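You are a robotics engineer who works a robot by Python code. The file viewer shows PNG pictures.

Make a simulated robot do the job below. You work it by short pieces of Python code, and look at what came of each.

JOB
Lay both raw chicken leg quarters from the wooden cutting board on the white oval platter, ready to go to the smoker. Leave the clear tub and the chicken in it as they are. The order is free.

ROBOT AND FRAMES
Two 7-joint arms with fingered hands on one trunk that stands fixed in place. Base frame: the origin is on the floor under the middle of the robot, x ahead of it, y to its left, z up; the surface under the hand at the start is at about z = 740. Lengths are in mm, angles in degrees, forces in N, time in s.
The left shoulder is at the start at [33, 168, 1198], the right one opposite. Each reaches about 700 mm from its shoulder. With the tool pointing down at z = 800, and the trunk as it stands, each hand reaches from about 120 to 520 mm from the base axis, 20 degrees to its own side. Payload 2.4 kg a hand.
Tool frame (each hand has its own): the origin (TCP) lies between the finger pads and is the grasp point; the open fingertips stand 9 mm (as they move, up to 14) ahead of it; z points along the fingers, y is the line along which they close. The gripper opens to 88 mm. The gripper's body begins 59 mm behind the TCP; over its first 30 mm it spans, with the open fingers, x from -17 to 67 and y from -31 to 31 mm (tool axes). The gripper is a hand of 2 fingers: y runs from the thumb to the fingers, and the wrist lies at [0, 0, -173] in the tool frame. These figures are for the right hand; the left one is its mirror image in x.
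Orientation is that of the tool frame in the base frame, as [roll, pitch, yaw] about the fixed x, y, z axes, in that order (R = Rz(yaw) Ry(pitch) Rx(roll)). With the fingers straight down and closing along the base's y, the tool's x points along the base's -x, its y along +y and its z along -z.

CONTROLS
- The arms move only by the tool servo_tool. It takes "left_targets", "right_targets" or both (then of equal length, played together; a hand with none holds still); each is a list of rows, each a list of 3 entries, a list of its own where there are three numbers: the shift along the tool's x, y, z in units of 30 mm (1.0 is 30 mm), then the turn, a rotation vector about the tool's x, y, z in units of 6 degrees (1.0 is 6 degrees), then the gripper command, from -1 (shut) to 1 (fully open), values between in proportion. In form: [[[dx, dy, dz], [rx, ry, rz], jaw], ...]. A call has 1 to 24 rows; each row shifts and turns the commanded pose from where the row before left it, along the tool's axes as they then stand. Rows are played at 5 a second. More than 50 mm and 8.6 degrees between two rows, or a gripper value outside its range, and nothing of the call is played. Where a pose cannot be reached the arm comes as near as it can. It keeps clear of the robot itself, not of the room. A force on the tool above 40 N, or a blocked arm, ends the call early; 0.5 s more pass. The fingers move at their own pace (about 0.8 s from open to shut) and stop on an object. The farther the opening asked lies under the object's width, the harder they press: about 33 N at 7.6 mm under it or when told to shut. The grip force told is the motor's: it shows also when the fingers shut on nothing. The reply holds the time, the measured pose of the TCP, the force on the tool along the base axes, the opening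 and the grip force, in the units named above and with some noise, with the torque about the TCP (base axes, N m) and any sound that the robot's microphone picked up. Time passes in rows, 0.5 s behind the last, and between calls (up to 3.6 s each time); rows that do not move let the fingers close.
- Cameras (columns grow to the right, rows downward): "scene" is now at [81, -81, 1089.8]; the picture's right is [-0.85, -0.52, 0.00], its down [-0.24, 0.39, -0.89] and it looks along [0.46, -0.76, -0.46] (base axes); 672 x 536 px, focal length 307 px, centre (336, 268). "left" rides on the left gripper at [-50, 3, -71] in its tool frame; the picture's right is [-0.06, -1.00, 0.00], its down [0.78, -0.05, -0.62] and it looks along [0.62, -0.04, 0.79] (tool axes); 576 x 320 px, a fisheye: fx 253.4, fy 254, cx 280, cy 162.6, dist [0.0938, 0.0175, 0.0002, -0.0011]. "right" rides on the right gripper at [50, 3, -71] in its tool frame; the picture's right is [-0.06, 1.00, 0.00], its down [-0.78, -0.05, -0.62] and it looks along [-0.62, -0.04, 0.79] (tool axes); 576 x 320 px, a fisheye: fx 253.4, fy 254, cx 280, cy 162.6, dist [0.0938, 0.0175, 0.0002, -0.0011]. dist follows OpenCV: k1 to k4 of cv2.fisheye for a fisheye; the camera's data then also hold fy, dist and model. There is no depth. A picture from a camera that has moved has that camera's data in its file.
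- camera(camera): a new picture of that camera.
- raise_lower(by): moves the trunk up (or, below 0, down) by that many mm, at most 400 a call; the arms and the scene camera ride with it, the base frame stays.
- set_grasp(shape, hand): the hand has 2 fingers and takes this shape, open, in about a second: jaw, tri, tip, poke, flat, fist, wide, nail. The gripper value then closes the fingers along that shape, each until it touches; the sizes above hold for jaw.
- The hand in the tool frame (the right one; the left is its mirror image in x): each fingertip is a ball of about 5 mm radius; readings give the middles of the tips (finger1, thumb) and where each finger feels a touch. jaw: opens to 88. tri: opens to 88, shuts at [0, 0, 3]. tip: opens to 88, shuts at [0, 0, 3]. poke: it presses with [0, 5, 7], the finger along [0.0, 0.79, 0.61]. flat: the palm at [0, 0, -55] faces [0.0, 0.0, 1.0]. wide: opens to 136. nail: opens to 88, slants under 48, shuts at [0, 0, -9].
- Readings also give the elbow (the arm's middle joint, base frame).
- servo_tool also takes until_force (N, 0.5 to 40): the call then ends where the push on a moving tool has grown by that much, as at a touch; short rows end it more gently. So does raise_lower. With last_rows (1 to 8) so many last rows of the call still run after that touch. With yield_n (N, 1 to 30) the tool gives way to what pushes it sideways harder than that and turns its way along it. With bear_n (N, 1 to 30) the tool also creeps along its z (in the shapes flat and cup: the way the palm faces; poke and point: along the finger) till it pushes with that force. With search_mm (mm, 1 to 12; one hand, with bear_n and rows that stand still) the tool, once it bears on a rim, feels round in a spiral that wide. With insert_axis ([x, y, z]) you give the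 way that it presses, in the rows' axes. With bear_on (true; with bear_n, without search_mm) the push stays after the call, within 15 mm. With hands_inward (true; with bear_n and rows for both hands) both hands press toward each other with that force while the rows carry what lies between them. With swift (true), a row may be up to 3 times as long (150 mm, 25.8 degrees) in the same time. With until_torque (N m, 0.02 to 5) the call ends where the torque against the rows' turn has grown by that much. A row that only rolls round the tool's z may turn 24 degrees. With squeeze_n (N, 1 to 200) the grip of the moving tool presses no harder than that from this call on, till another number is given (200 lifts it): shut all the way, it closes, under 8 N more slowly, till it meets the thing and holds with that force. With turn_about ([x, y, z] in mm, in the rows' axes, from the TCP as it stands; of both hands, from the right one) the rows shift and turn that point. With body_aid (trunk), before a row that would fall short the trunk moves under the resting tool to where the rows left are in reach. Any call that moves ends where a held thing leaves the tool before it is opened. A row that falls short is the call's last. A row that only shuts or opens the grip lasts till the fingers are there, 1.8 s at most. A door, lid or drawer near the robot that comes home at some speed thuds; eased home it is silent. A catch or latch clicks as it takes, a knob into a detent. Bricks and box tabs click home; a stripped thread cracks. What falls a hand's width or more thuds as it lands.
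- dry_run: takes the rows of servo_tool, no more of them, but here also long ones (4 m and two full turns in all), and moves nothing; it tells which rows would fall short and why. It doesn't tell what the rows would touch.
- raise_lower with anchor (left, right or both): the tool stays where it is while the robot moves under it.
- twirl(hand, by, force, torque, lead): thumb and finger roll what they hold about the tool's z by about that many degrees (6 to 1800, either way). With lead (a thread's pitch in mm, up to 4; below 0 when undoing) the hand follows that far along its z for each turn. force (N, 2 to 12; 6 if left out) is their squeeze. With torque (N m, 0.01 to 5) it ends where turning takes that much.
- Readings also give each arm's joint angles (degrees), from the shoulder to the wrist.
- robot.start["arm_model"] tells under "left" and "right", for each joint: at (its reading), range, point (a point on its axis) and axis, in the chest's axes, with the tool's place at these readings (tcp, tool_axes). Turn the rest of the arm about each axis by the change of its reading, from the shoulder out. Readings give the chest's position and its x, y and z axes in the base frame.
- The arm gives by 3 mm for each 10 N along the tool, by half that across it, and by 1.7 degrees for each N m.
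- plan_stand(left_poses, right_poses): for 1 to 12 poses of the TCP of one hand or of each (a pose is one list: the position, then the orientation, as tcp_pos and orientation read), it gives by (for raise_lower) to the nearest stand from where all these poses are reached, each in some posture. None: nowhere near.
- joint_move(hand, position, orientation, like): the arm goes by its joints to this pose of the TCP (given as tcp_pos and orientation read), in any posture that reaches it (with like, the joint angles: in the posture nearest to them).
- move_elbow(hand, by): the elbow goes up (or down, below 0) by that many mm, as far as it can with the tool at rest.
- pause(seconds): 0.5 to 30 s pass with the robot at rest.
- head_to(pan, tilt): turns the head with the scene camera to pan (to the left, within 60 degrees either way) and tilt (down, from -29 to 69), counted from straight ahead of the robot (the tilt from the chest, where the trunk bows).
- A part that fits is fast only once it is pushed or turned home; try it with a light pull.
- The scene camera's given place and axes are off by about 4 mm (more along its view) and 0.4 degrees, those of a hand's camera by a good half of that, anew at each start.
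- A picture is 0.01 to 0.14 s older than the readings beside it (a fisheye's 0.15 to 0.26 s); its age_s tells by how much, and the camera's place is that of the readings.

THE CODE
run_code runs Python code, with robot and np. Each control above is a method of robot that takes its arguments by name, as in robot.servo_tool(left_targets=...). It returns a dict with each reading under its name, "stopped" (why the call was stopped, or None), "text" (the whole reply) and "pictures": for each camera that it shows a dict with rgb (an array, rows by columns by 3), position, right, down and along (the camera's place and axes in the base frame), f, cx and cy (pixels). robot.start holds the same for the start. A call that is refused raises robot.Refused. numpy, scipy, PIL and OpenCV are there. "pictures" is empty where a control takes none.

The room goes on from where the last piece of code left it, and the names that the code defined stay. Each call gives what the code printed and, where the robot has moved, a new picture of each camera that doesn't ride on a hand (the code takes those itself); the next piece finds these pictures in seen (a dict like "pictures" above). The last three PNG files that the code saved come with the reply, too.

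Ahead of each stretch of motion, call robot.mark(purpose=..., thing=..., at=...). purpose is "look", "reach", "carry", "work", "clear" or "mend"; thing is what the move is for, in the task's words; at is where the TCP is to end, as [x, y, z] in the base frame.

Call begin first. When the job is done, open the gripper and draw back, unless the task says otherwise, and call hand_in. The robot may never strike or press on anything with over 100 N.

Request:
begin()

```text
The code runs in /workdir/runs/start0.
time_s: 0.0
left_tcp_pos: [351.8, -63.5, 1208.8]
left_orientation: [179.9, -0.1, 180.0]
left_force: [0.9, -0.2, -0.3]
left_ft_torque: [-0.03, -0.02, -0.02]
left_finger_gap: 88.0
left_grasp_force: 0.0
left_shape: jaw
left_fingertips: [[0.8, 49.5, 3.2], [0.4, -50.1, 2.4]]
left_joint angles: [106.4, 3.2, -66.9, 81.0, -79.4, 115.1, -7.1]
left_elbow: [295.4, 157.3, 1270.4]
right_tcp_pos: [297.5, -354.1, 1124.7]
right_orientation: [180.0, -0.1, 179.9]
right_force: [0.0, -0.6, 0.6]
right_ft_torque: [-0.04, -0.02, 0.0]
right_finger_gap: 88.2
right_grasp_force: 0.0
right_shape: jaw
right_fingertips: [[0.5, 49.5, 4.0], [0.3, -48.6, 2.9]]
right_joint angles: [56.8, 83.4, -28.5, 112.7, 96.3, -114.9, -61.5]
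right_elbow: [82.5, -433.1, 1191.8]
trunk travel left (down, up): [-428.0, 422.0]
chest position: [16.2, -1.9, 1199.0]
chest axes: [[0.9985, -0.0001, -0.0555], [0.0002, 1.0, 0.0019], [0.0555, -0.0019, 0.9985]]
head pan, tilt: [-58.5, 27.0]
at 0 s; pictures: scene
```

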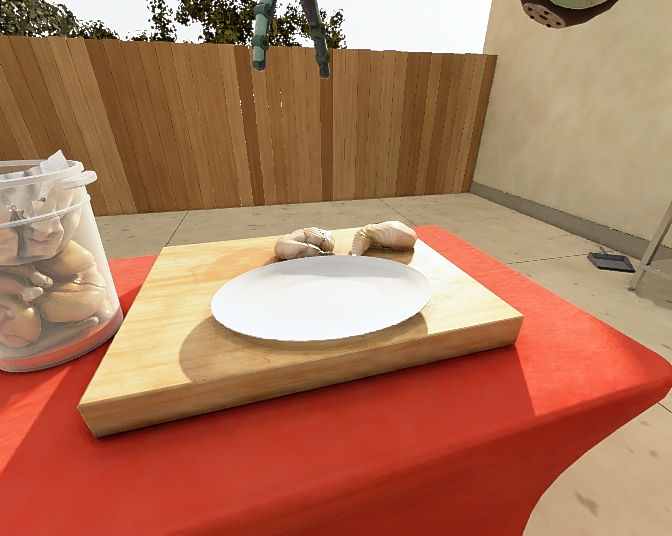

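```python
from PIL import Image
import numpy as np, cv2
print(robot.start.keys())
P={}
for c in ['scene','left','right']:
    r=robot.camera(camera=c)
    p=r['pictures'][c]; P[c]=p
    print(c,{k:v for k,v in p.items() if k!='rgb'})
    im=Image.fromarray(p['rgb']); im=im.resize((im.width*2,im.height*2),Image.LANCZOS); im.save(f'{c}0.png')
print(r['text'])
print(robot.start['arm_model'])
```

```text
dict_keys(['stopped', 'text', 'time_s', 'left_tcp_pos', 'left_orientation', 'left_force', 'left_ft_torque', 'left_finger_gap', 'left_grasp_force', 'left_shape', 'left_fingertips', 'left_joint angles', 'left_elbow', 'right_tcp_pos', 'right_orientation', 'right_force', 'right_ft_torque', 'right_finger_gap', 'right_grasp_force', 'right_shape', 'right_fingertips', 'right_joint angles', 'right_elbow', 'trunk travel left (down, up)', 'chest position', 'chest axes', 'head pan, tilt', 'pictures', 'arm_model'])
scene {'position': array([  81. ,  -81. , 1089.8]), 'right': array([-0.8523, -0.523 ,  0.0016]), 'down': array([-0.24  ,  0.3884, -0.8897]), 'along': array([ 0.4647, -0.7587, -0.4565]), 'f': 307.0, 'cx': 336.0, 'cy': 268.0, 'age_s': 0.019}
left {'position': array([ 402.7,  -60.9, 1279.6]), 'right': array([ 0.061 , -0.9981, -0.0014]), 'down': array([-0.7835, -0.0488,  0.6195]), 'along': array([-0.6184, -0.0367, -0.785 ]), 'f': 253.4, 'cx': 280.0, 'cy': 162.6, 'fy': 254.0, 'dist': array([ 0.0938,  0.0175,  0.0002, -0.0011]), 'model': 'fisheye', 'age_s': 0.204}
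right {'position': array([ 246.5, -351. , 1196.4]), 'right': array([6.030e-02, 9.982e-01, 4.000e-04]), 'down': array([ 0.7845, -0.0476,  0.6184]), 'along': array([ 0.6173, -0.037 , -0.7858]), 'f': 253.4, 'cx': 280.0, 'cy': 162.6, 'fy': 254.0, 'dist': array([ 0.0938,  0.0175,  0.0002, -0.0011]), 'model': 'fisheye', 'age_s': 0.181}
taken
{'left': {'at': [106.45, 3.2, -66.87, 81.03, -79.44, 115.11, -7.08], 'range': [[-66.0, 170.0], [-23.0, 147.0], [-147.0, 147.0], [2.0, 144.0], [-164.0, 164.0], [-115.0, 115.0], [-172.0, 172.0]], 'point': [[16.4, 105.9, 0.1], [16.4, 170.0, -0.1], [94.0, 174.6, 23.1], [273.3, 160.0, 87.9], [306.5, 93.8, 128.5], [321.2, -58.5, 201.9], [324.4, -58.7, 147.0]], 'axis': [[-0.0001, -1.0, 0.0018], [-0.286, 0.0018, 0.9582], [-0.9567, -0.0562, -0.2855], [0.284, -0.3939, -0.8742], [-0.0866, 0.8975, -0.4325], [0.9908, 0.123, 0.0568], [-0.0576, 0.0027, 0.9983]], 'slides': [False, False, False, False, False, False, False], 'tcp': [331.2, -59.0, 29.1], 'tool_axes': [[-0.9983, 0.0002, -0.0576], [0.0004, 1.0, -0.0027], [0.0576, -0.0027, -0.9983]]}, 'right': {'at': [56.78, 83.35, -28.48, 112.72, 96.32, -114.94, -61.48], 'range': [[-66.0, 170.0], [-23.0, 147.0], [-147.0, 147.0], [2.0, 144.0], [-164.0, 164.0], [-115.0, 115.0], [-172.0, 172.0]], 'point': [[16.4, -101.5, 0.4], [16.3, -165.6, 0.6], [24.2, -246.2, -4.4], [66.6, -432.7, -2.9], [140.0, -422.5, 37.8], [270.8, -348.6, 116.7], [274.0, -348.8, 61.8]], 'axis': [[-0.0001, -1.0, 0.0018], [-0.5454, -0.0015, -0.8382], [0.097, -0.9934, -0.0613], [-0.4718, -0.1001, 0.876], [0.771, 0.4353, 0.4649], [0.4772, -0.8783, 0.0309], [0.0573, -0.004, -0.9983]], 'slides': [False, False, False, False, False, False, False], 'tcp': [280.7, -349.3, -56.1], 'tool_axes': [[-0.9984, -0.0008, -0.0573], [-0.0006, 1.0, -0.004], [0.0573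, -0.004, -0.9983]]}}
at 0 s; pictures: scene0.png, left0.png, right0.png
```

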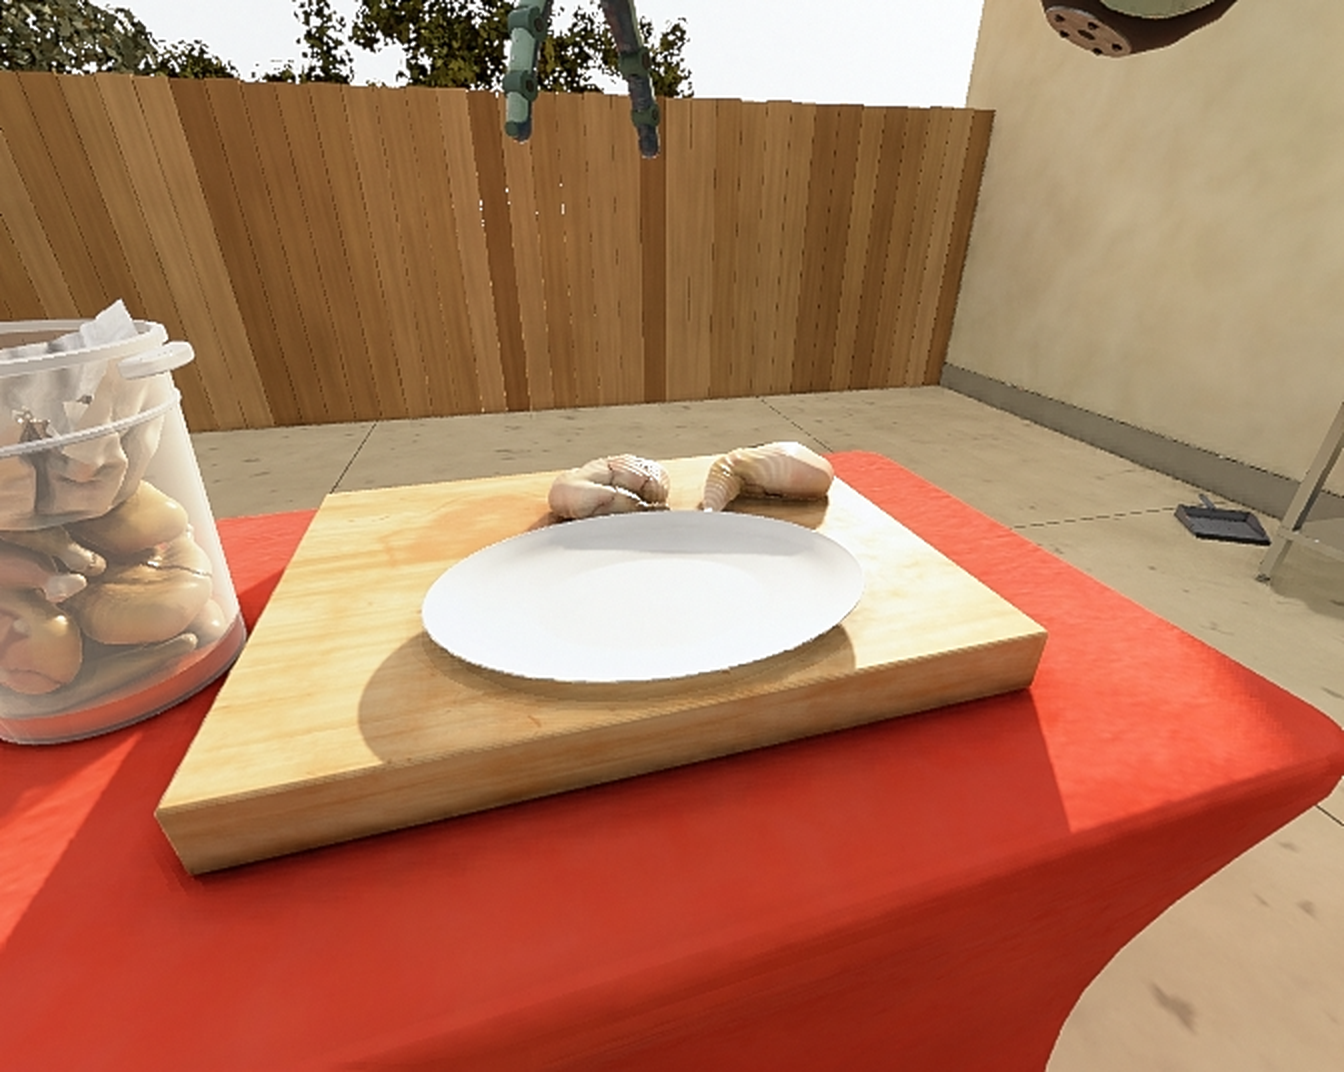

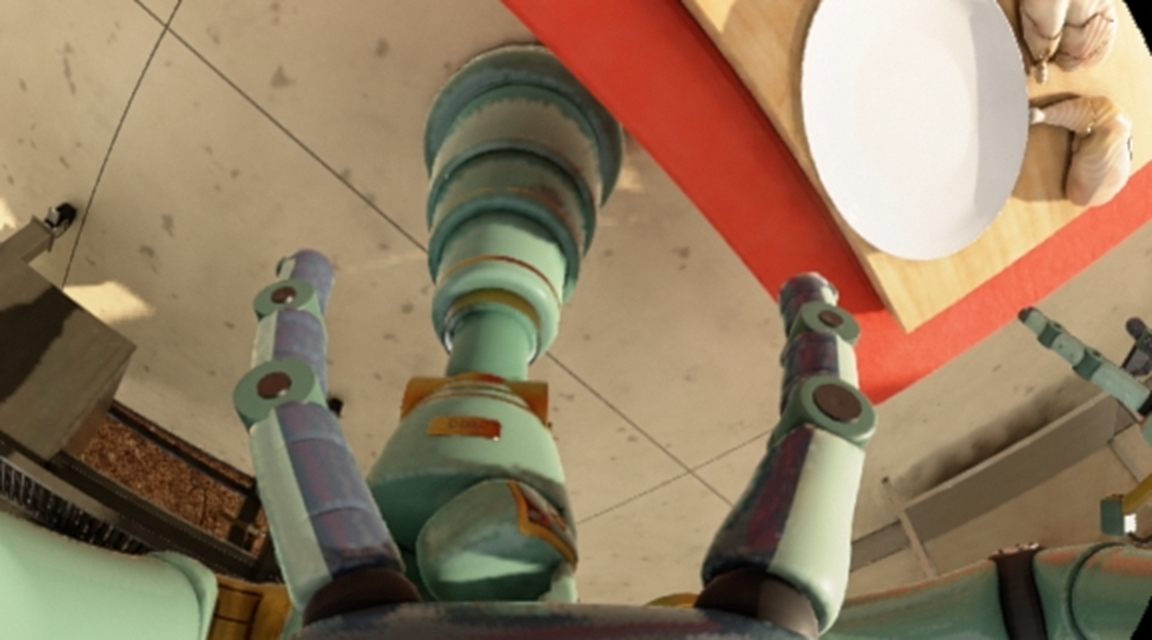

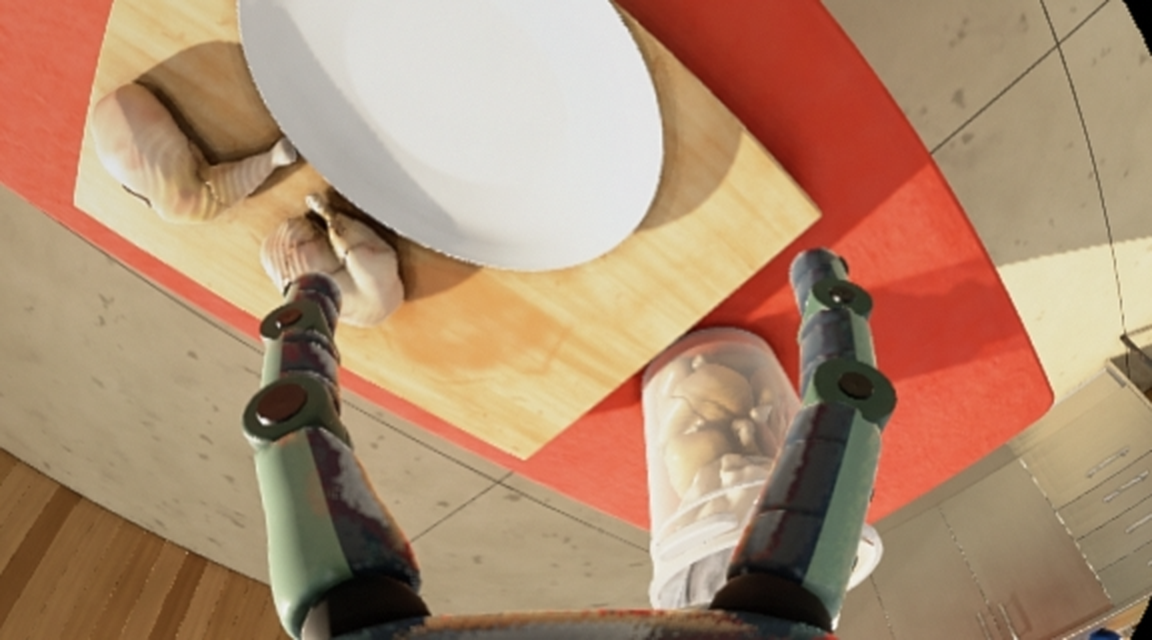

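```python
def ray(p,u,v):
    if p.get('model')=='fisheye':
        K=np.array([[p['f'],0,p['cx']],[0,p['fy'],p['cy']],[0,0,1.]])
        x=(u-p['cx'])/p['f']; y=(v-p['cy'])/p['fy']; td=np.hypot(x,y); k=p['dist']
        t=td
        for _ in range(30):
            f=t*(1+k[0]*t**2+k[1]*t**4+k[2]*t**6+k[3]*t**8)-td
            df=1+3*k[0]*t**2+5*k[1]*t**4+7*k[2]*t**6+9*k[3]*t**8
            t-=f/df
        d=np.array([x/td*np.sin(t),y/td*np.sin(t),np.cos(t)])
    else:
        d=np.array([(u-p['cx'])/p['f'],(v-p['cy'])/p['f'],1.])
    w=d[0]*p['right']+d[1]*p['down']+d[2]*p['along']
    return w/np.linalg.norm(w)
def proj(p,X):
    X=np.asarray(X,float); D=X-p['position']
    x=D@p['right']; y=D@p['down']; z=D@p['along']
    if p.get('model')=='fisheye':
        r=np.hypot(x,y); t=np.arctan2(r,z); k=p['dist']
        td=t*(1+k[0]*t**2+k[1]*t**4+k[2]*t**6+k[3]*t**8)
        return np.stack([p['cx']+p['f']*td*x/np.maximum(r,1e-9),p['cy']+p['fy']*td*y/np.maximum(r,1e-9)],-1)
    return np.stack([p['cx']+p['f']*x/z,p['cy']+p['f']*y/z],-1)
def onz(p,u,v,z):
    d=ray(p,u,v); return p['position']+d*(z-p['position'][2])/d[2]
def tri(*obs):
    A=np.zeros((3,3)); b=np.zeros(3)
    for p,u,v in obs:
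        d=ray(p,u,v); M=np.eye(3)-np.outer(d,d); A+=M; b+=M@p['position']
    X=np.linalg.solve(A,b)
    return X.round(1),[round(float(np.linalg.norm(np.cross(X-p['position'],ray(p,u,v)))),1) for p,u,v in obs]
S,L,Rr=P['scene'],P['left'],P['right']
print('nearleft',tri((S,79,406),(Rr,410,106.5)))
print('farleft',tri((S,165,247),(Rr,263.5,229)))
print('nearright',tri((S,523,316),(L,454,165.5)))
print('bone2',tri((S,354,255),(Rr,143,76),(L,518,58)))
print('bone1',tri((Rr,157,101),(L,521,37)))
def ortho(p,z,x0,x1,y0,y1,s=2,grid=50):
    # picture up = +x, left = +y
    xs=np.arange(x1,x0,-1/s); ys=np.arange(y1,y0,-1/s)
    X,Y=np.meshgrid(xs,ys,indexing='ij')
    uv=proj(p,np.stack([X,Y,np.full_like(X,z)],-1)).astype(np.float32)
    im=cv2.remap(p['rgb'],uv[...,0],uv[...,1],cv2.INTER_CUBIC)
    im=np.ascontiguousarray(im)
    for x in range(int(np.ceil(x0/grid))*grid,int(x1)+1,grid):
        r=int((x1-x)*s); cv2.line(im,(0,r),(im.shape[1],r),(0,120,255),1); cv2.putText(im,f'x{x}',(2,r-2),0,0.45,(0,0,255),1)
    for y in range(int(np.ceil(y0/grid))*grid,int(y1)+1,grid):
        c=int((y1-y)*s); cv2.line(im,(c,0),(c,im.shape[0]),(0,120,255),1); cv2.putText(im,f'y{y}',(c+2,12),0,0.45,(0,0,255),1)
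    return im
```

```text
nearleft (array([ 441.2, -129.4,  802.4]), [1.2, 1.2])
farleft (array([ 746.9, -423.1,  815.6]), [2.4, 2.4])
nearright (array([  39.6, -564.6,  801.3]), [5.5, 5.5])
bone2 (array([ 351.1, -579. ,  822.6]), [9.1, 1.7, 7.6])
bone1 (array([ 400.4, -572.2,  808.3]), [2.6, 2.6])
at 0 s; pictures: none, as the robot has not moved
```

```python
for n,p in (('R',Rr),('L',L),('S',S)):
    Image.fromarray(ortho(p,825,0,700,-850,-150,s=1.5)).save(f'o{n}.png')
```

```text
at 0 s; pictures: oR.png, oL.png, oS.png
```

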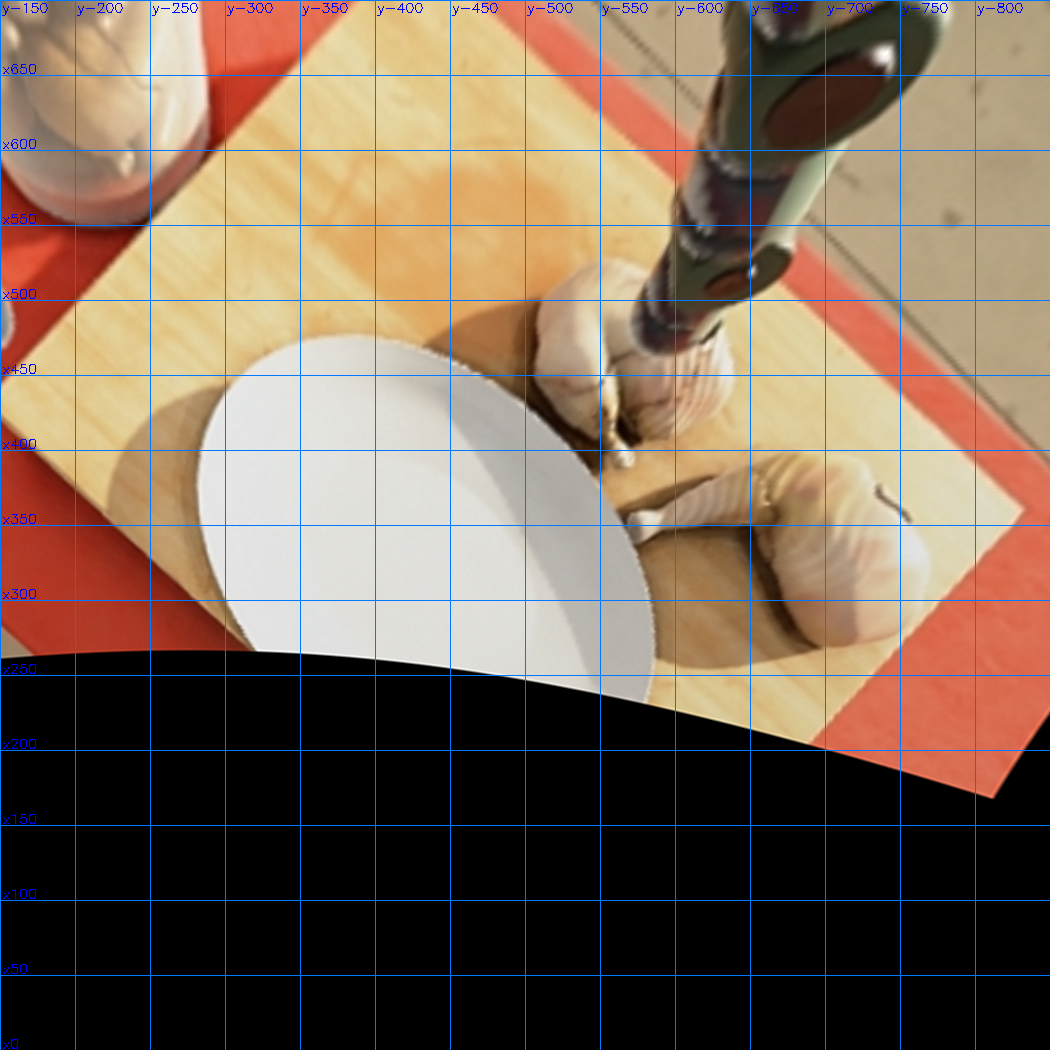

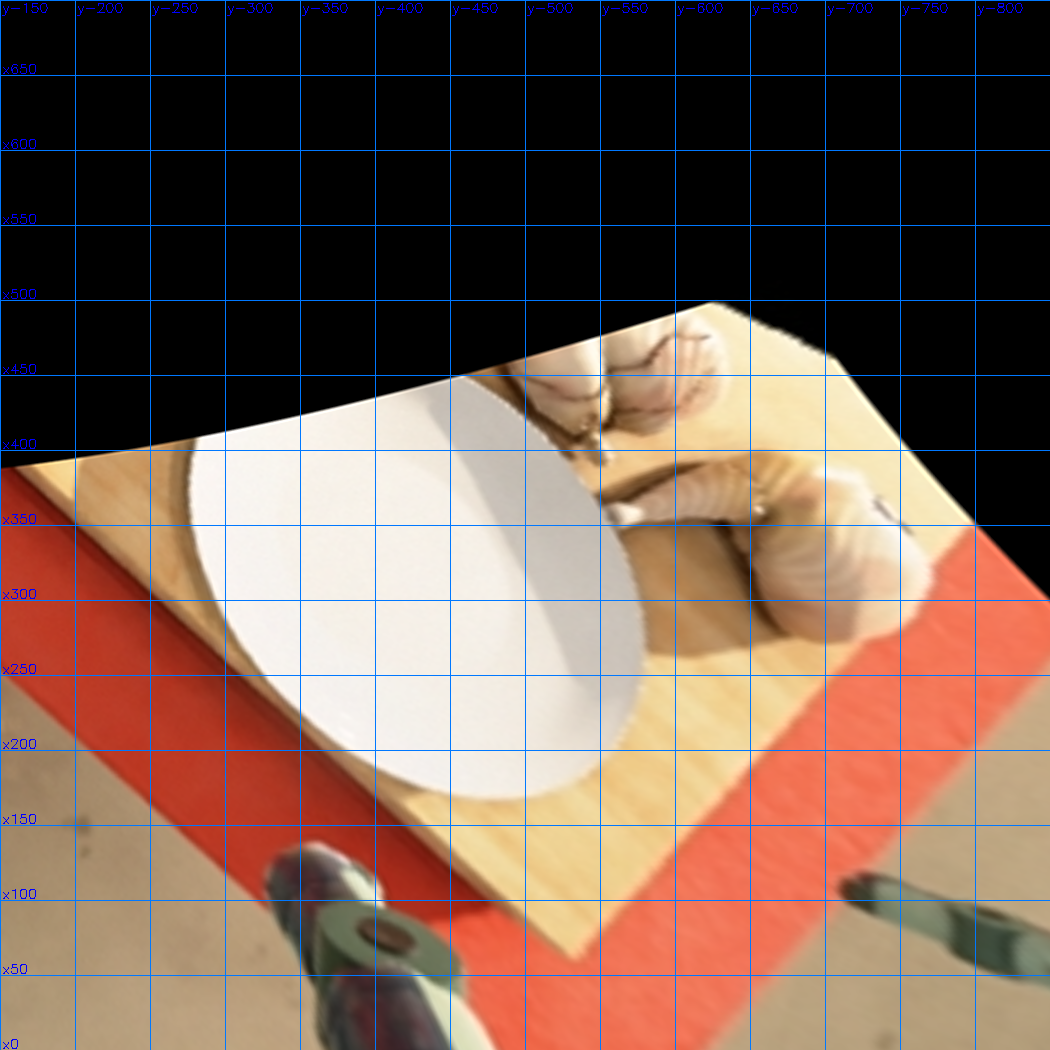

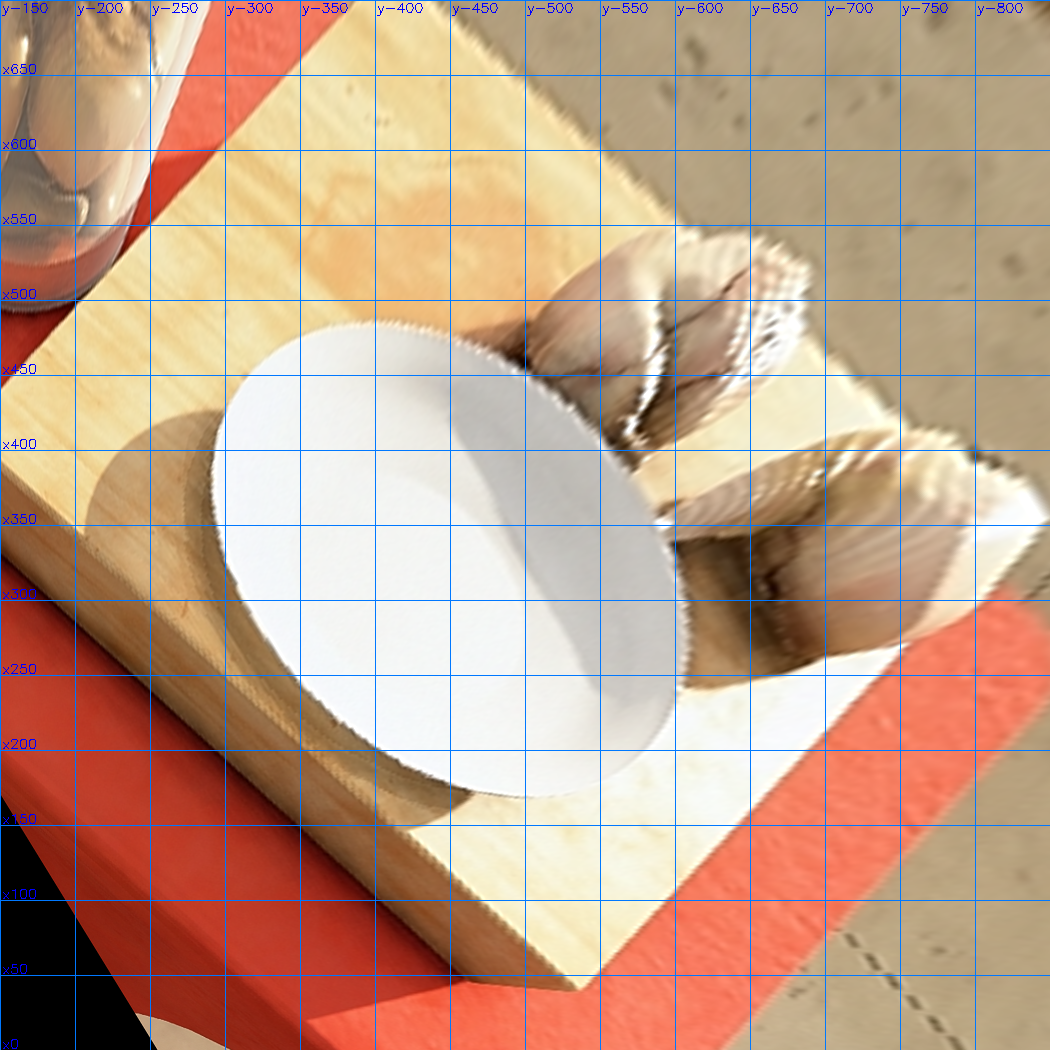

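```python
def crop(p,box,s,name):
    im=Image.fromarray(p['rgb']).crop(box); im=im.resize((im.width*s,im.height*s),Image.BICUBIC); im.save(name)
crop(S,(260,205,430,275),8,'cS.png')
crop(Rr,(30,25,220,175),6,'cR.png')
crop(L,(480,0,576,115),8,'cL.png')
from scipy.spatial.transform import Rotation as Rot
def rpy(Rm): return Rot.from_matrix(Rm).as_euler('xyz',degrees=True)
def mat(o): return Rot.from_euler('xyz',o,degrees=True).as_matrix()
for pos in ([330,-690,825],[460,-570,825],[320,-430,830]):
    for o in ([180,0,180],[180,0,135],[180,0,90]):
        try:
            r=robot.plan_stand(right_poses=[pos+o]); print(pos,o,r['text'])
        except robot.Refused as e: print('ref',e)
```

```text
[330, -690, 825] [180, 0, 180] by: None
[330, -690, 825] [180, 0, 135] by: None
[330, -690, 825] [180, 0, 90] by: None
[460, -570, 825] [180, 0, 180] by: None
[460, -570, 825] [180, 0, 135] by: None
[460, -570, 825] [180, 0, 90] by: None
[320, -430, 830] [180, 0, 180] by: -100.0
[320, -430, 830] [180, 0, 135] by: -100.0
[320, -430, 830] [180, 0, 90] by: -100.0
at 0 s; pictures: scene, cS.png, cR.png, cL.png
```

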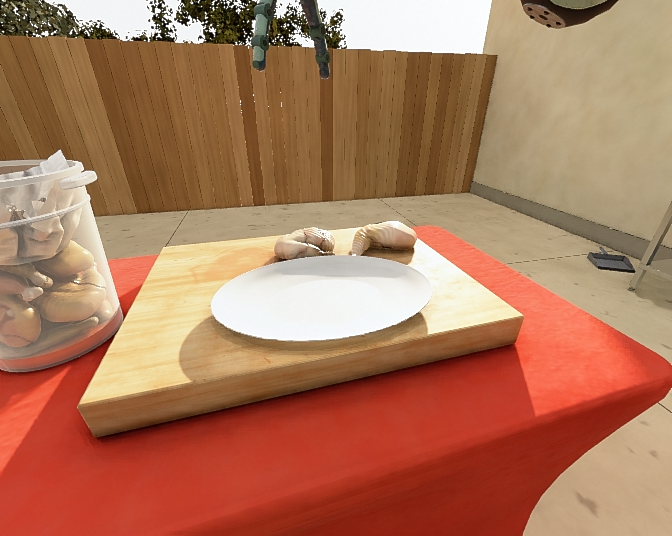

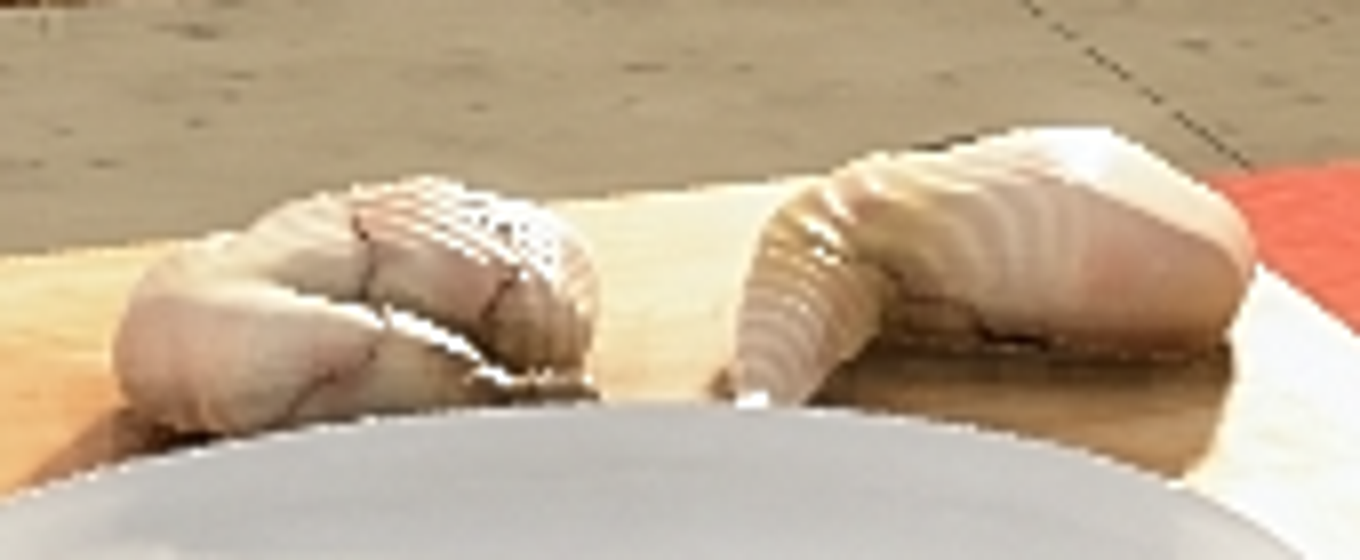

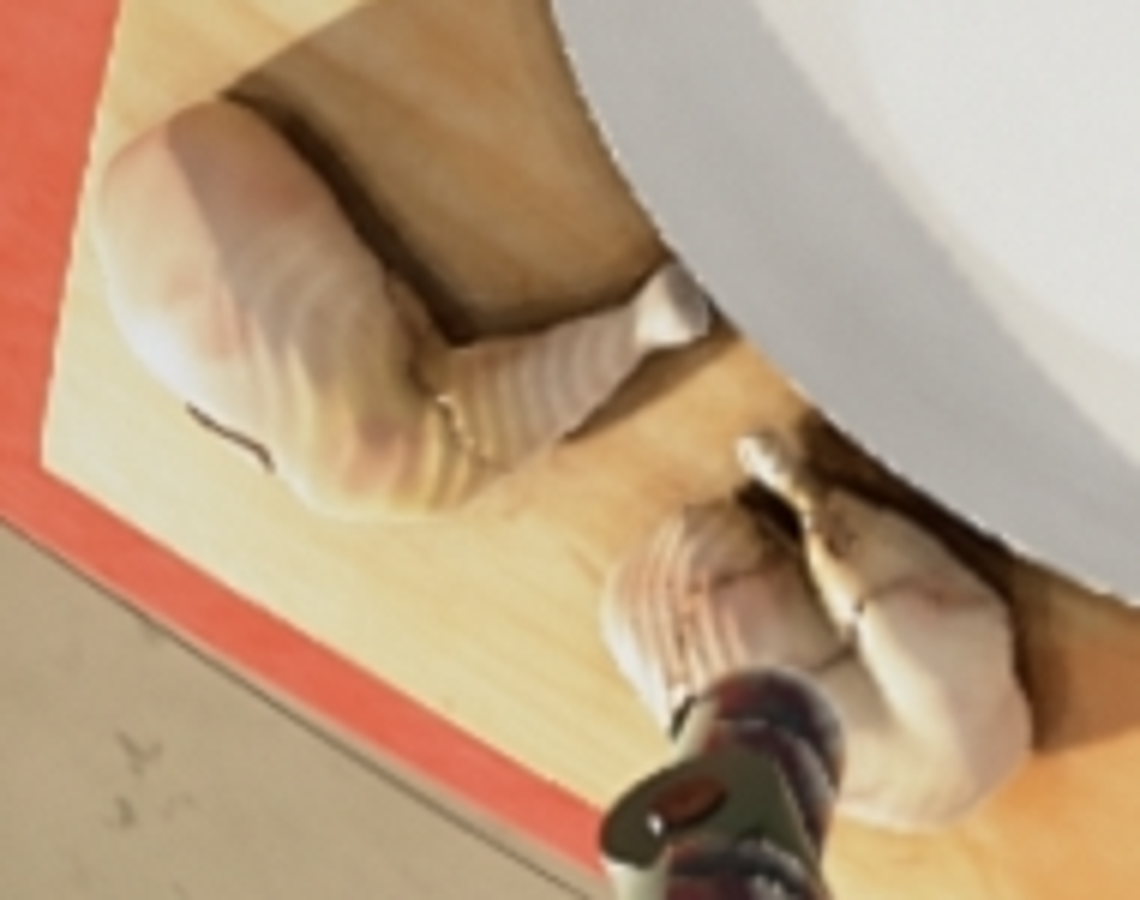

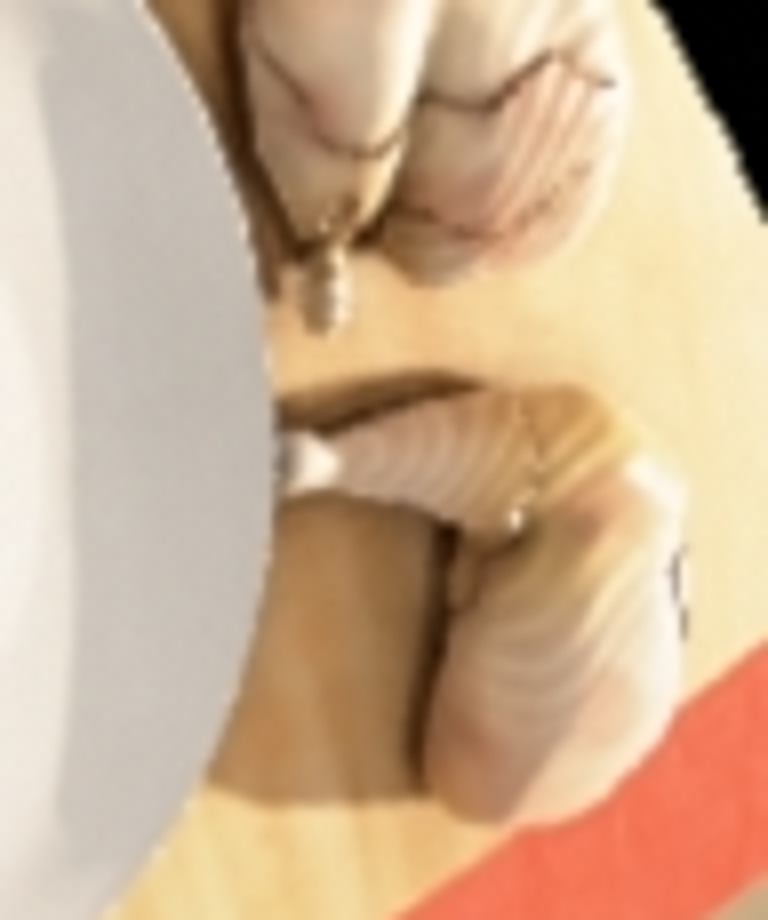

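```python
def frame(az_lean,lean,az_close):
    # tool z leans 'lean' deg toward azimuth az_lean; y (thumb->finger) heads along az_close
    a=np.radians(az_lean); t=np.radians(lean); c=np.radians(az_close)
    z=np.array([np.cos(a)*np.sin(t),np.sin(a)*np.sin(t),-np.cos(t)])
    h=np.array([np.cos(c),np.sin(c),0.])
    y=h+np.array([0,0,1.])*(-(h@z)/z[2]); y/=np.linalg.norm(y)
    return np.stack([np.cross(y,z),y,z],1)
for pos in ([335,-690,825],[372,-635,825],[460,-570,825],[460,-530,825]):
    az=np.degrees(np.arctan2(pos[1]+168,pos[0]-33))
    for lean in (10,15,20,25,30,35,40,45,55):
        out=[]
        for dc in (90,-90,0,180):
            o=rpy(frame(az,lean,az+dc))
            r=robot.plan_stand(right_poses=[pos+o.round(1).tolist()]); out.append(r['text'])
        print(pos,round(az),lean,out)
```

```text
[335, -690, 825] -60 10 ['by: None', 'by: None', 'by: None', 'by: None']
[335, -690, 825] -60 15 ['by: None', 'by: None', 'by: None', 'by: None']
[335, -690, 825] -60 20 ['by: None', 'by: None', 'by: None', 'by: None']
[335, -690, 825] -60 25 ['by: None', 'by: None', 'by: None', 'by: None']
[335, -690, 825] -60 30 ['by: None', 'by: None', 'by: None', 'by: None']
[335, -690, 825] -60 35 ['by: -300.0', 'by: -300.0', 'by: -300.0', 'by: -300.0']
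[335, -690, 825] -60 40 ['by: -300.0', 'by: -300.0', 'by: -300.0', 'by: -300.0']
[335, -690, 825] -60 45 ['by: -300.0', 'by: -300.0', 'by: -300.0', 'by: -300.0']
[335, -690, 825] -60 55 ['by: -300.0', 'by: -300.0', 'by: -300.0', 'by: -300.0']
[372, -635, 825] -54 10 ['by: None', 'by: None', 'by: None', 'by: None']
[372, -635, 825] -54 15 ['by: None', 'by: None', 'by: None', 'by: None']
[372, -635, 825] -54 20 ['by: None', 'by: None', 'by: None', 'by: None']
[372, -635, 825] -54 25 ['by: -200.0', 'by: -200.0', 'by: -200.0', 'by: -200.0']
[372, -635, 825] -54 30 ['by: -300.0', 'by: -300.0', 'by: -300.0', 'by: -300.0']
[372, -635, 825] -54 35 ['by: -300.0', 'by: -300.0', 'by: -300.0', 'by: -300.0']
[372, -635, 825] -54 40 ['by: -300.0', 'by: -300.0', 'by: -300.0', 'by: -300.0']
[372, -635, 825] -54 45 ['by: -300.0', 'by: -300.0', 'by: -300.0', 'by: -300.0']
[372, -635, 825] -54 55 ['by: -300.0', 'by: -300.0', 'by: -300.0', 'by: -300.0']
[460, -570, 825] -43 10 ['by: None', 'by: None', 'by: None', 'by: None']
[460, -570, 825] -43 15 ['by: None', 'by: None', 'by: None', 'by: None']
[460, -570, 825] -43 20 ['by: None', 'by: None', 'by: None', 'by: None']
[460, -570, 825] -43 25 ['by: -300.0', 'by: -300.0', 'by: -300.0', 'by: -300.0']
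[460, -570, 825] -43 30 ['by: -300.0', 'by: -300.0', 'by: -300.0', 'by: -300.0']
[460, -570, 825] -43 35 ['by: -300.0', 'by: -300.0', 'by: -300.0', 'by: -300.0']
[460, -570, 825] -43 40 ['by: -300.0', 'by: -300.0', 'by: -300.0', 'by: -300.0']
[460, -570, 825] -43 45 ['by: -300.0', 'by: -300.0', 'by: -300.0', 'by: -300.0']
[460, -570, 825] -43 55 ['by: -300.0', 'by: -300.0', 'by: -300.0', 'by: -300.0']
[460, -530, 825] -40 10 ['by: None', 'by: None', 'by: None', 'by: None']
[460, -530, 825] -40 15 ['by: -300.0', 'by: -300.0', 'by: -300.0', 'by: -300.0']
[460, -530, 825] -40 20 ['by: -300.0', 'by: -300.0', 'by: -300.0', 'by: -300.0']
[460, -530, 825] -40 25 ['by: -300.0', 'by: -300.0', 'by: -300.0', 'by: -300.0']
[460, -530, 825] -40 30 ['by: -300.0', 'by: -300.0', 'by: -300.0', 'by: -300.0']
[460, -530, 825] -40 35 ['by: -300.0', 'by: -300.0', 'by: -300.0', 'by: -300.0']
[460, -530, 825] -40 40 ['by: -300.0', 'by: -300.0', 'by: -300.0', 'by: -300.0']
[460, -530, 825] -40 45 ['by: -200.0', 'by: -200.0', 'by: -200.0', 'by: -200.0']
[460, -530, 825] -40 55 ['by: -200.0', 'by: -200.0', 'by: -200.0', 'by: -200.0']
at 0 s; pictures: scene
```

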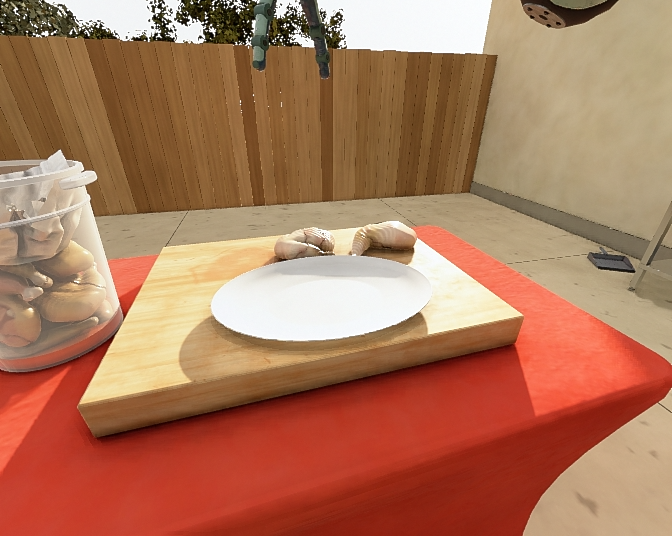

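```python
from scipy import ndimage as ndi
from scipy.optimize import least_squares
def plate_edge(p,seed,thr):
    im=cv2.GaussianBlur(p['rgb'],(3,3),0).astype(float)
    m=(im[...,2]/(im[...,0]+1)>thr)&(im[...,2]>110)
    lab,n=ndi.label(ndi.binary_opening(m,iterations=3)); m=ndi.binary_fill_holes(lab==lab[seed[1],seed[0]])
    c=max(cv2.findContours(m.astype(np.uint8),cv2.RETR_EXTERNAL,cv2.CHAIN_APPROX_NONE)[0],key=len)[:,0]
    return c[(c[:,1]>3)][::4]
E=[(S,plate_edge(S,(320,300),0.85)),(Rr,plate_edge(Rr,(230,50),0.85)),(L,plate_edge(L,(450,60),0.8))]
RY=[(p['position'],np.array([ray(p,u,v) for u,v in e])) for p,e in E]
def res(q):
    cx,cy,z,a,b,th=q; out=[]
    for o,d in RY:
        X=o+d*((z-o[2])/d[:,2])[:,None]; u=(X[:,0]-cx)*np.cos(th)+(X[:,1]-cy)*np.sin(th); v=-(X[:,0]-cx)*np.sin(th)+(X[:,1]-cy)*np.cos(th)
        out.append((np.hypot(u/a,v/b)-1)*(a+b)/2)
    return np.concatenate(out)
f=least_squares(res,[320,-430,835,180,120,0.8],loss='soft_l1'); print(f.x,np.degrees(f.x[5]),np.abs(f.fun).mean())
PL=f.x
print('board corners at z=803',[onz(*a,803).round() for a in ((S,79,406),(Rr,410,106.5),(S,165,247),(Rr,263.5,229),(S,523,316),(L,454,165.5),(Rr,37.3,102.7))])
print('table',[onz(S,u,v,745).round() for u,v in ((97,437),(515,344),(180,536),(530,418),(671,395))])
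```

```text
[ 3.10685623e+02 -4.32115427e+02  8.38114057e+02  1.77385195e+02
  1.20351663e+02  7.43730443e-01] 42.612615500108056 12.295916782292284
board corners at z=803 [array([ 439., -130.,  803.]), array([ 442., -129.,  803.]), array([ 772., -438.,  803.]), array([ 767., -424.,  803.]), array([  37., -571.,  803.]), array([  47., -556.,  803.]), array([ 369., -859.,  803.])]
table [array([ 443., -131.,  745.]), array([  34., -575.,  745.]), array([ 273., -124.,  745.]), array([   7., -429.,  745.]), array([-156., -571.,  745.])]
at 0 s; pictures: none, as the robot has not moved
```

```python
ims=[]
for p,e in E:
    im=p['rgb'].copy()
    for u,v in e: cv2.circle(im,(int(u),int(v)),1,(0,0,255),-1)
    ims.append(cv2.resize(im,(672,int(im.shape[0]*672/im.shape[1]))))
Image.fromarray(np.vstack(ims)).save('e.png')
AM=robot.start['arm_model']['right']
CH0=np.array(robot.start['chest position']); CA=np.array(robot.start['chest axes']).T
def fk(q,ch=CH0,ca=CA):
    T=np.eye(4); pts=[]
    for i in range(7):
        a=np.array(AM['axis'][i]); a/=np.linalg.norm(a); p=np.array(AM['point'][i])
        pts.append(T[:3,:3]@p+T[:3,3])
        Rm=Rot.from_rotvec(a*np.radians(q[i]-AM['at'][i])).as_matrix()
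        M=np.eye(4); M[:3,:3]=Rm; M[:3,3]=p-Rm@p; T=T@M
    tcp=T[:3,:3]@np.array(AM['tcp'])+T[:3,3]; Rt=T[:3,:3]@np.array(AM['tool_axes']).T
    return ch+ca@tcp, ca@Rt, np.array([ch+ca@p for p in pts])
q0=np.array(AM['at']); t,Rt,pts=fk(q0); print(t,rpy(Rt),pts.round())
for e in (2,5,10,15,20,30,40):
    q=q0.copy(); q[3]=e; _,_,pts=fk(q); print(e,np.linalg.norm(pts[5]-pts[1]))
```

```text
[ 293.29554 -351.12148 1126.74163] [-1.79880517e+02  1.03433673e-01 -1.79965163e+02] [[  33. -103. 1198.]
 [  32. -168. 1198.]
 [  40. -248. 1193.]
 [  82. -435. 1192.]
 [ 158. -424. 1228.]
 [ 293. -351. 1300.]
 [ 293. -351. 1245.]]
2 520.9491314659206
5 521.9711561364014
10 522.880639681918
15 522.7964148092776
20 521.71863941567
30 516.5925605455209
40 507.5415591634439
at 0 s; pictures: e.png
```

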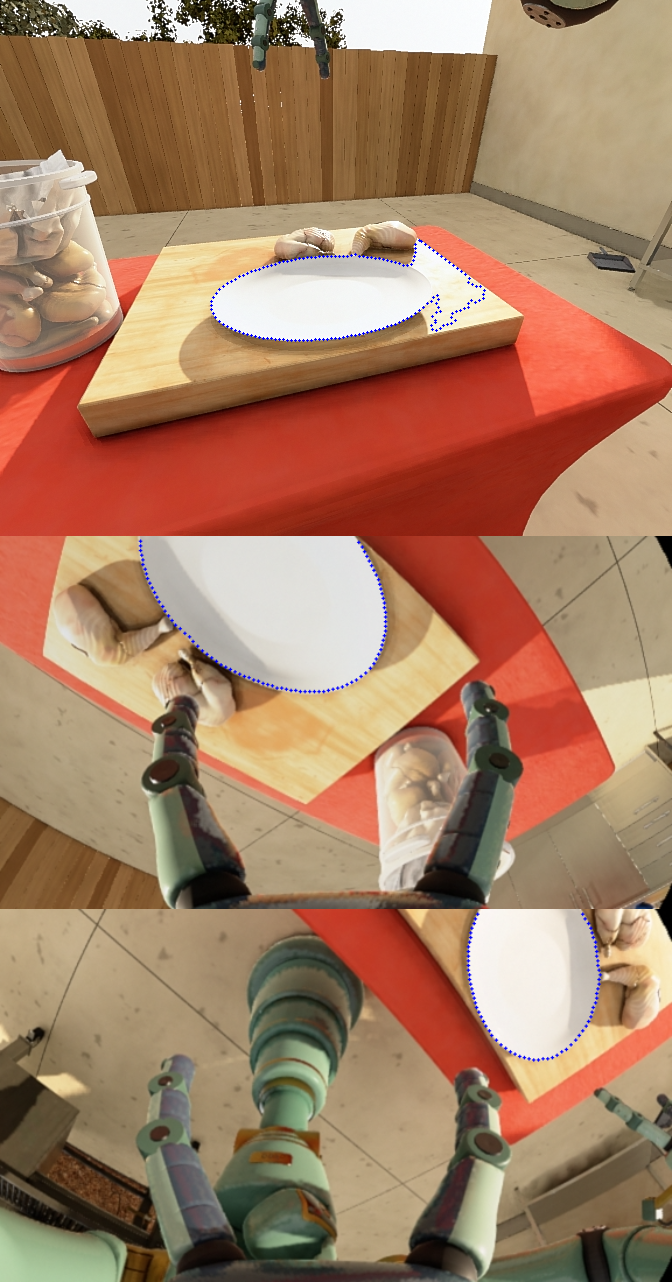

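```python
E[0]=(S,E[0][1][E[0][1][:,0]<395])
RY=[(p['position'],np.array([ray(p,u,v) for u,v in e])) for p,e in E]
f=least_squares(res,[320,-430,835,180,120,0.8],loss='soft_l1'); print(f.x.round(1),np.degrees(f.x[5]),np.abs(f.fun).mean())
PL=f.x
def poly(pts,off,s): return np.array(pts)/s+np.array(off)-0.5
SA=poly([(113,350),(125,310),(160,260),(215,232),(250,225),(290,200),(350,188),(420,175),(460,183),(480,197),(550,210),(580,240),(598,290),(592,350),(595,400),(500,440),(200,440),(130,405)],(260,205),8)
SB=poly([(735,400),(740,300),(765,230),(800,190),(870,155),(940,150),(1020,128),(1110,130),(1170,170),(1235,205),(1255,250),(1245,300),(1225,345),(1100,355),(980,335),(880,330),(850,360),(800,420),(735,450)],(260,205),8)
RB=poly([(100,190),(115,155),(170,115),(220,98),(265,120),(320,180),(385,260),(425,305),(450,345),(540,330),(630,300),(660,265),(685,260),(712,310),(700,340),(650,352),(600,405),(540,455),(480,495),(430,518),(340,518),(300,500),(270,465),(190,408),(140,360),(110,300),(100,250)],(30,25),6)
RA=poly([(737,445),(770,432),(800,455),(830,485),(900,510),(960,555),(1010,610),(1030,720),(1025,760),(980,810),(920,830),(860,820),(760,790),(670,725),(630,670),(602,600),(630,550),(690,505),(740,495),(765,500)],(30,25),6)
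LB=poly([(250,430),(335,432),(400,405),(480,385),(575,385),(630,425),(685,490),(688,600),(678,700),(640,765),(570,820),(480,825),(440,805),(425,740),(440,650),(455,540),(400,510),(335,487),(250,495)],(480,0),8)
LA=poly([(245,-300),(245,100),(260,170),(300,240),(300,320),(330,338),(348,310),(350,245),(380,255),(425,288),(490,270),(560,250),(605,195),(628,110),(622,30),(615,-300)],(480,0),8)
import matplotlib; matplotlib.use('Agg')
import matplotlib.pyplot as plt
from matplotlib.path import Path
gx=np.arange(240,560,2.); gy=np.arange(-800,-470,2.); gz=np.arange(803,890,2.)
G=np.stack(np.meshgrid(gx,gy,gz,indexing='ij'),-1); Gf=G.reshape(-1,3)
def hull(views):
    m=np.ones(len(Gf),bool)
    for p,pl in views:
        idx=np.where(m)[0]; m[idx]=Path(pl).contains_points(proj(p,Gf[idx]))
    return m.reshape(G.shape[:3])
HA=hull([(S,SA),(Rr,RA),(L,LA)]); HB=hull([(S,SB),(Rr,RB),(L,LB)])
def showh(Hs,name):
    H=np.any(Hs,0); top=np.where(H,G[...,2],0).max(2); top[top==0]=np.nan
    plt.figure(figsize=(11,9)); plt.pcolormesh(gy,gx,top,cmap='turbo',vmin=800,vmax=880); plt.colorbar(); plt.gca().invert_xaxis(); plt.gca().set_aspect('equal'); plt.grid()
    t=np.linspace(0,6.3,100); u=PL[3]*np.cos(t); v=PL[4]*np.sin(t); th=PL[5]
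    plt.plot(PL[1]+u*np.sin(th)+v*np.cos(th),PL[0]+u*np.cos(th)-v*np.sin(th),'k'); plt.xlim(-470,-800); plt.ylim(240,560); plt.savefig(name); plt.close()
showh([HA,HB],'h.png')
print(G[HA].mean(0),HA.sum()*8/1000,G[HB].mean(0),HB.sum()*8/1000)
```

```text
[ 3.191e+02 -4.285e+02  8.369e+02  1.673e+02  1.207e+02  8.000e-01] 45.68771031741568 3.4213972929942233
Traceback (most recent call last):
  File "code8", line 13, in <module>
    import matplotlib; matplotlib.use('Agg')
    ^^^^^^^^^^^^^^^^^
ModuleNotFoundError: No module named 'matplotlib'
at 0 s; pictures: none, as the robot has not moved
```

```python
gx=np.arange(240,560,2.); gy=np.arange(-800,-470,2.); gz=np.arange(803,890,2.)
G=np.stack(np.meshgrid(gx,gy,gz,indexing='ij'),-1); Gf=G.reshape(-1,3)
def inpoly(pl,uv):
    s=6; off=100; m=np.zeros((800*s,900*s),np.uint8); cv2.fillPoly(m,[((pl+off)*s).round().astype(np.int32)],1)
    ij=((uv+off)*s).round().astype(int); ok=(ij[:,0]>=0)&(ij[:,0]<m.shape[1])&(ij[:,1]>=0)&(ij[:,1]<m.shape[0])
    out=np.zeros(len(uv),bool); out[ok]=m[ij[ok,1],ij[ok,0]]>0; return out
def hull(views):
    m=np.ones(len(Gf),bool)
    for p,pl in views:
        idx=np.where(m)[0]; m[idx]=inpoly(pl,proj(p,Gf[idx]))
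    return m.reshape(G.shape[:3])
HA=hull([(S,SA),(Rr,RA),(L,LA)]); HB=hull([(S,SB),(Rr,RB),(L,LB)])
def showh(Hs,name,s=3):
    H=np.any(Hs,0); top=np.where(H,G[...,2],0).max(2)
    im=cv2.applyColorMap(np.clip((top-800)/80*255,0,255).astype(np.uint8),cv2.COLORMAP_TURBO)[...,::-1].copy(); im[top==0]=255
    im=np.ascontiguousarray(cv2.resize(im[::-1,::-1],None,fx=2*s,fy=2*s,interpolation=cv2.INTER_NEAREST))
    x1=gx[-1]+1;y1=gy[-1]+1
    for x in range(250,560,50): r=int((x1-x)*s); cv2.line(im,(0,r),(im.shape[1],r),(0,0,0),1); cv2.putText(im,f'x{x}',(2,r-2),0,0.5,(0,0,0),1)
    for y in range(-750,-470,50): c=int((y1-y)*s); cv2.line(im,(c,0),(c,im.shape[0]),(0,0,0),1); cv2.putText(im,f'y{y}',(c+2,12),0,0.5,(0,0,0),1)
    t=np.linspace(0,6.3,100); u=PL[3]*np.cos(t); v=PL[4]*np.sin(t); th=PL[5]
    X=PL[0]+u*np.cos(th)-v*np.sin(th); Y=PL[1]+u*np.sin(th)+v*np.cos(th)
    cv2.polylines(im,[np.stack([(y1-Y)*s,(x1-X)*s],1).astype(np.int32)],False,(0,0,0),2)
    for i in range(0,len(gx),10):
        for j in range(0,len(gy),10):
            if top[i,j]>0: cv2.putText(im,str(int(top[i,j]-803)),(int((y1-gy[j])*s)-8,int((x1-gx[i])*s)+4),0,0.45,(0,0,0),1)
    Image.fromarray(im).save(name)
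showh([HA,HB],'h.png')
print(G[HA].mean(0),HA.sum()*8/1000,G[HB].mean(0),HB.sum()*8/1000)
```

```text
[ 460.30589216 -559.77604944  835.05027603] 691.224 [ 334.90576746 -687.58932748  835.86340106] 721.704
at 0 s; pictures: h.png
```

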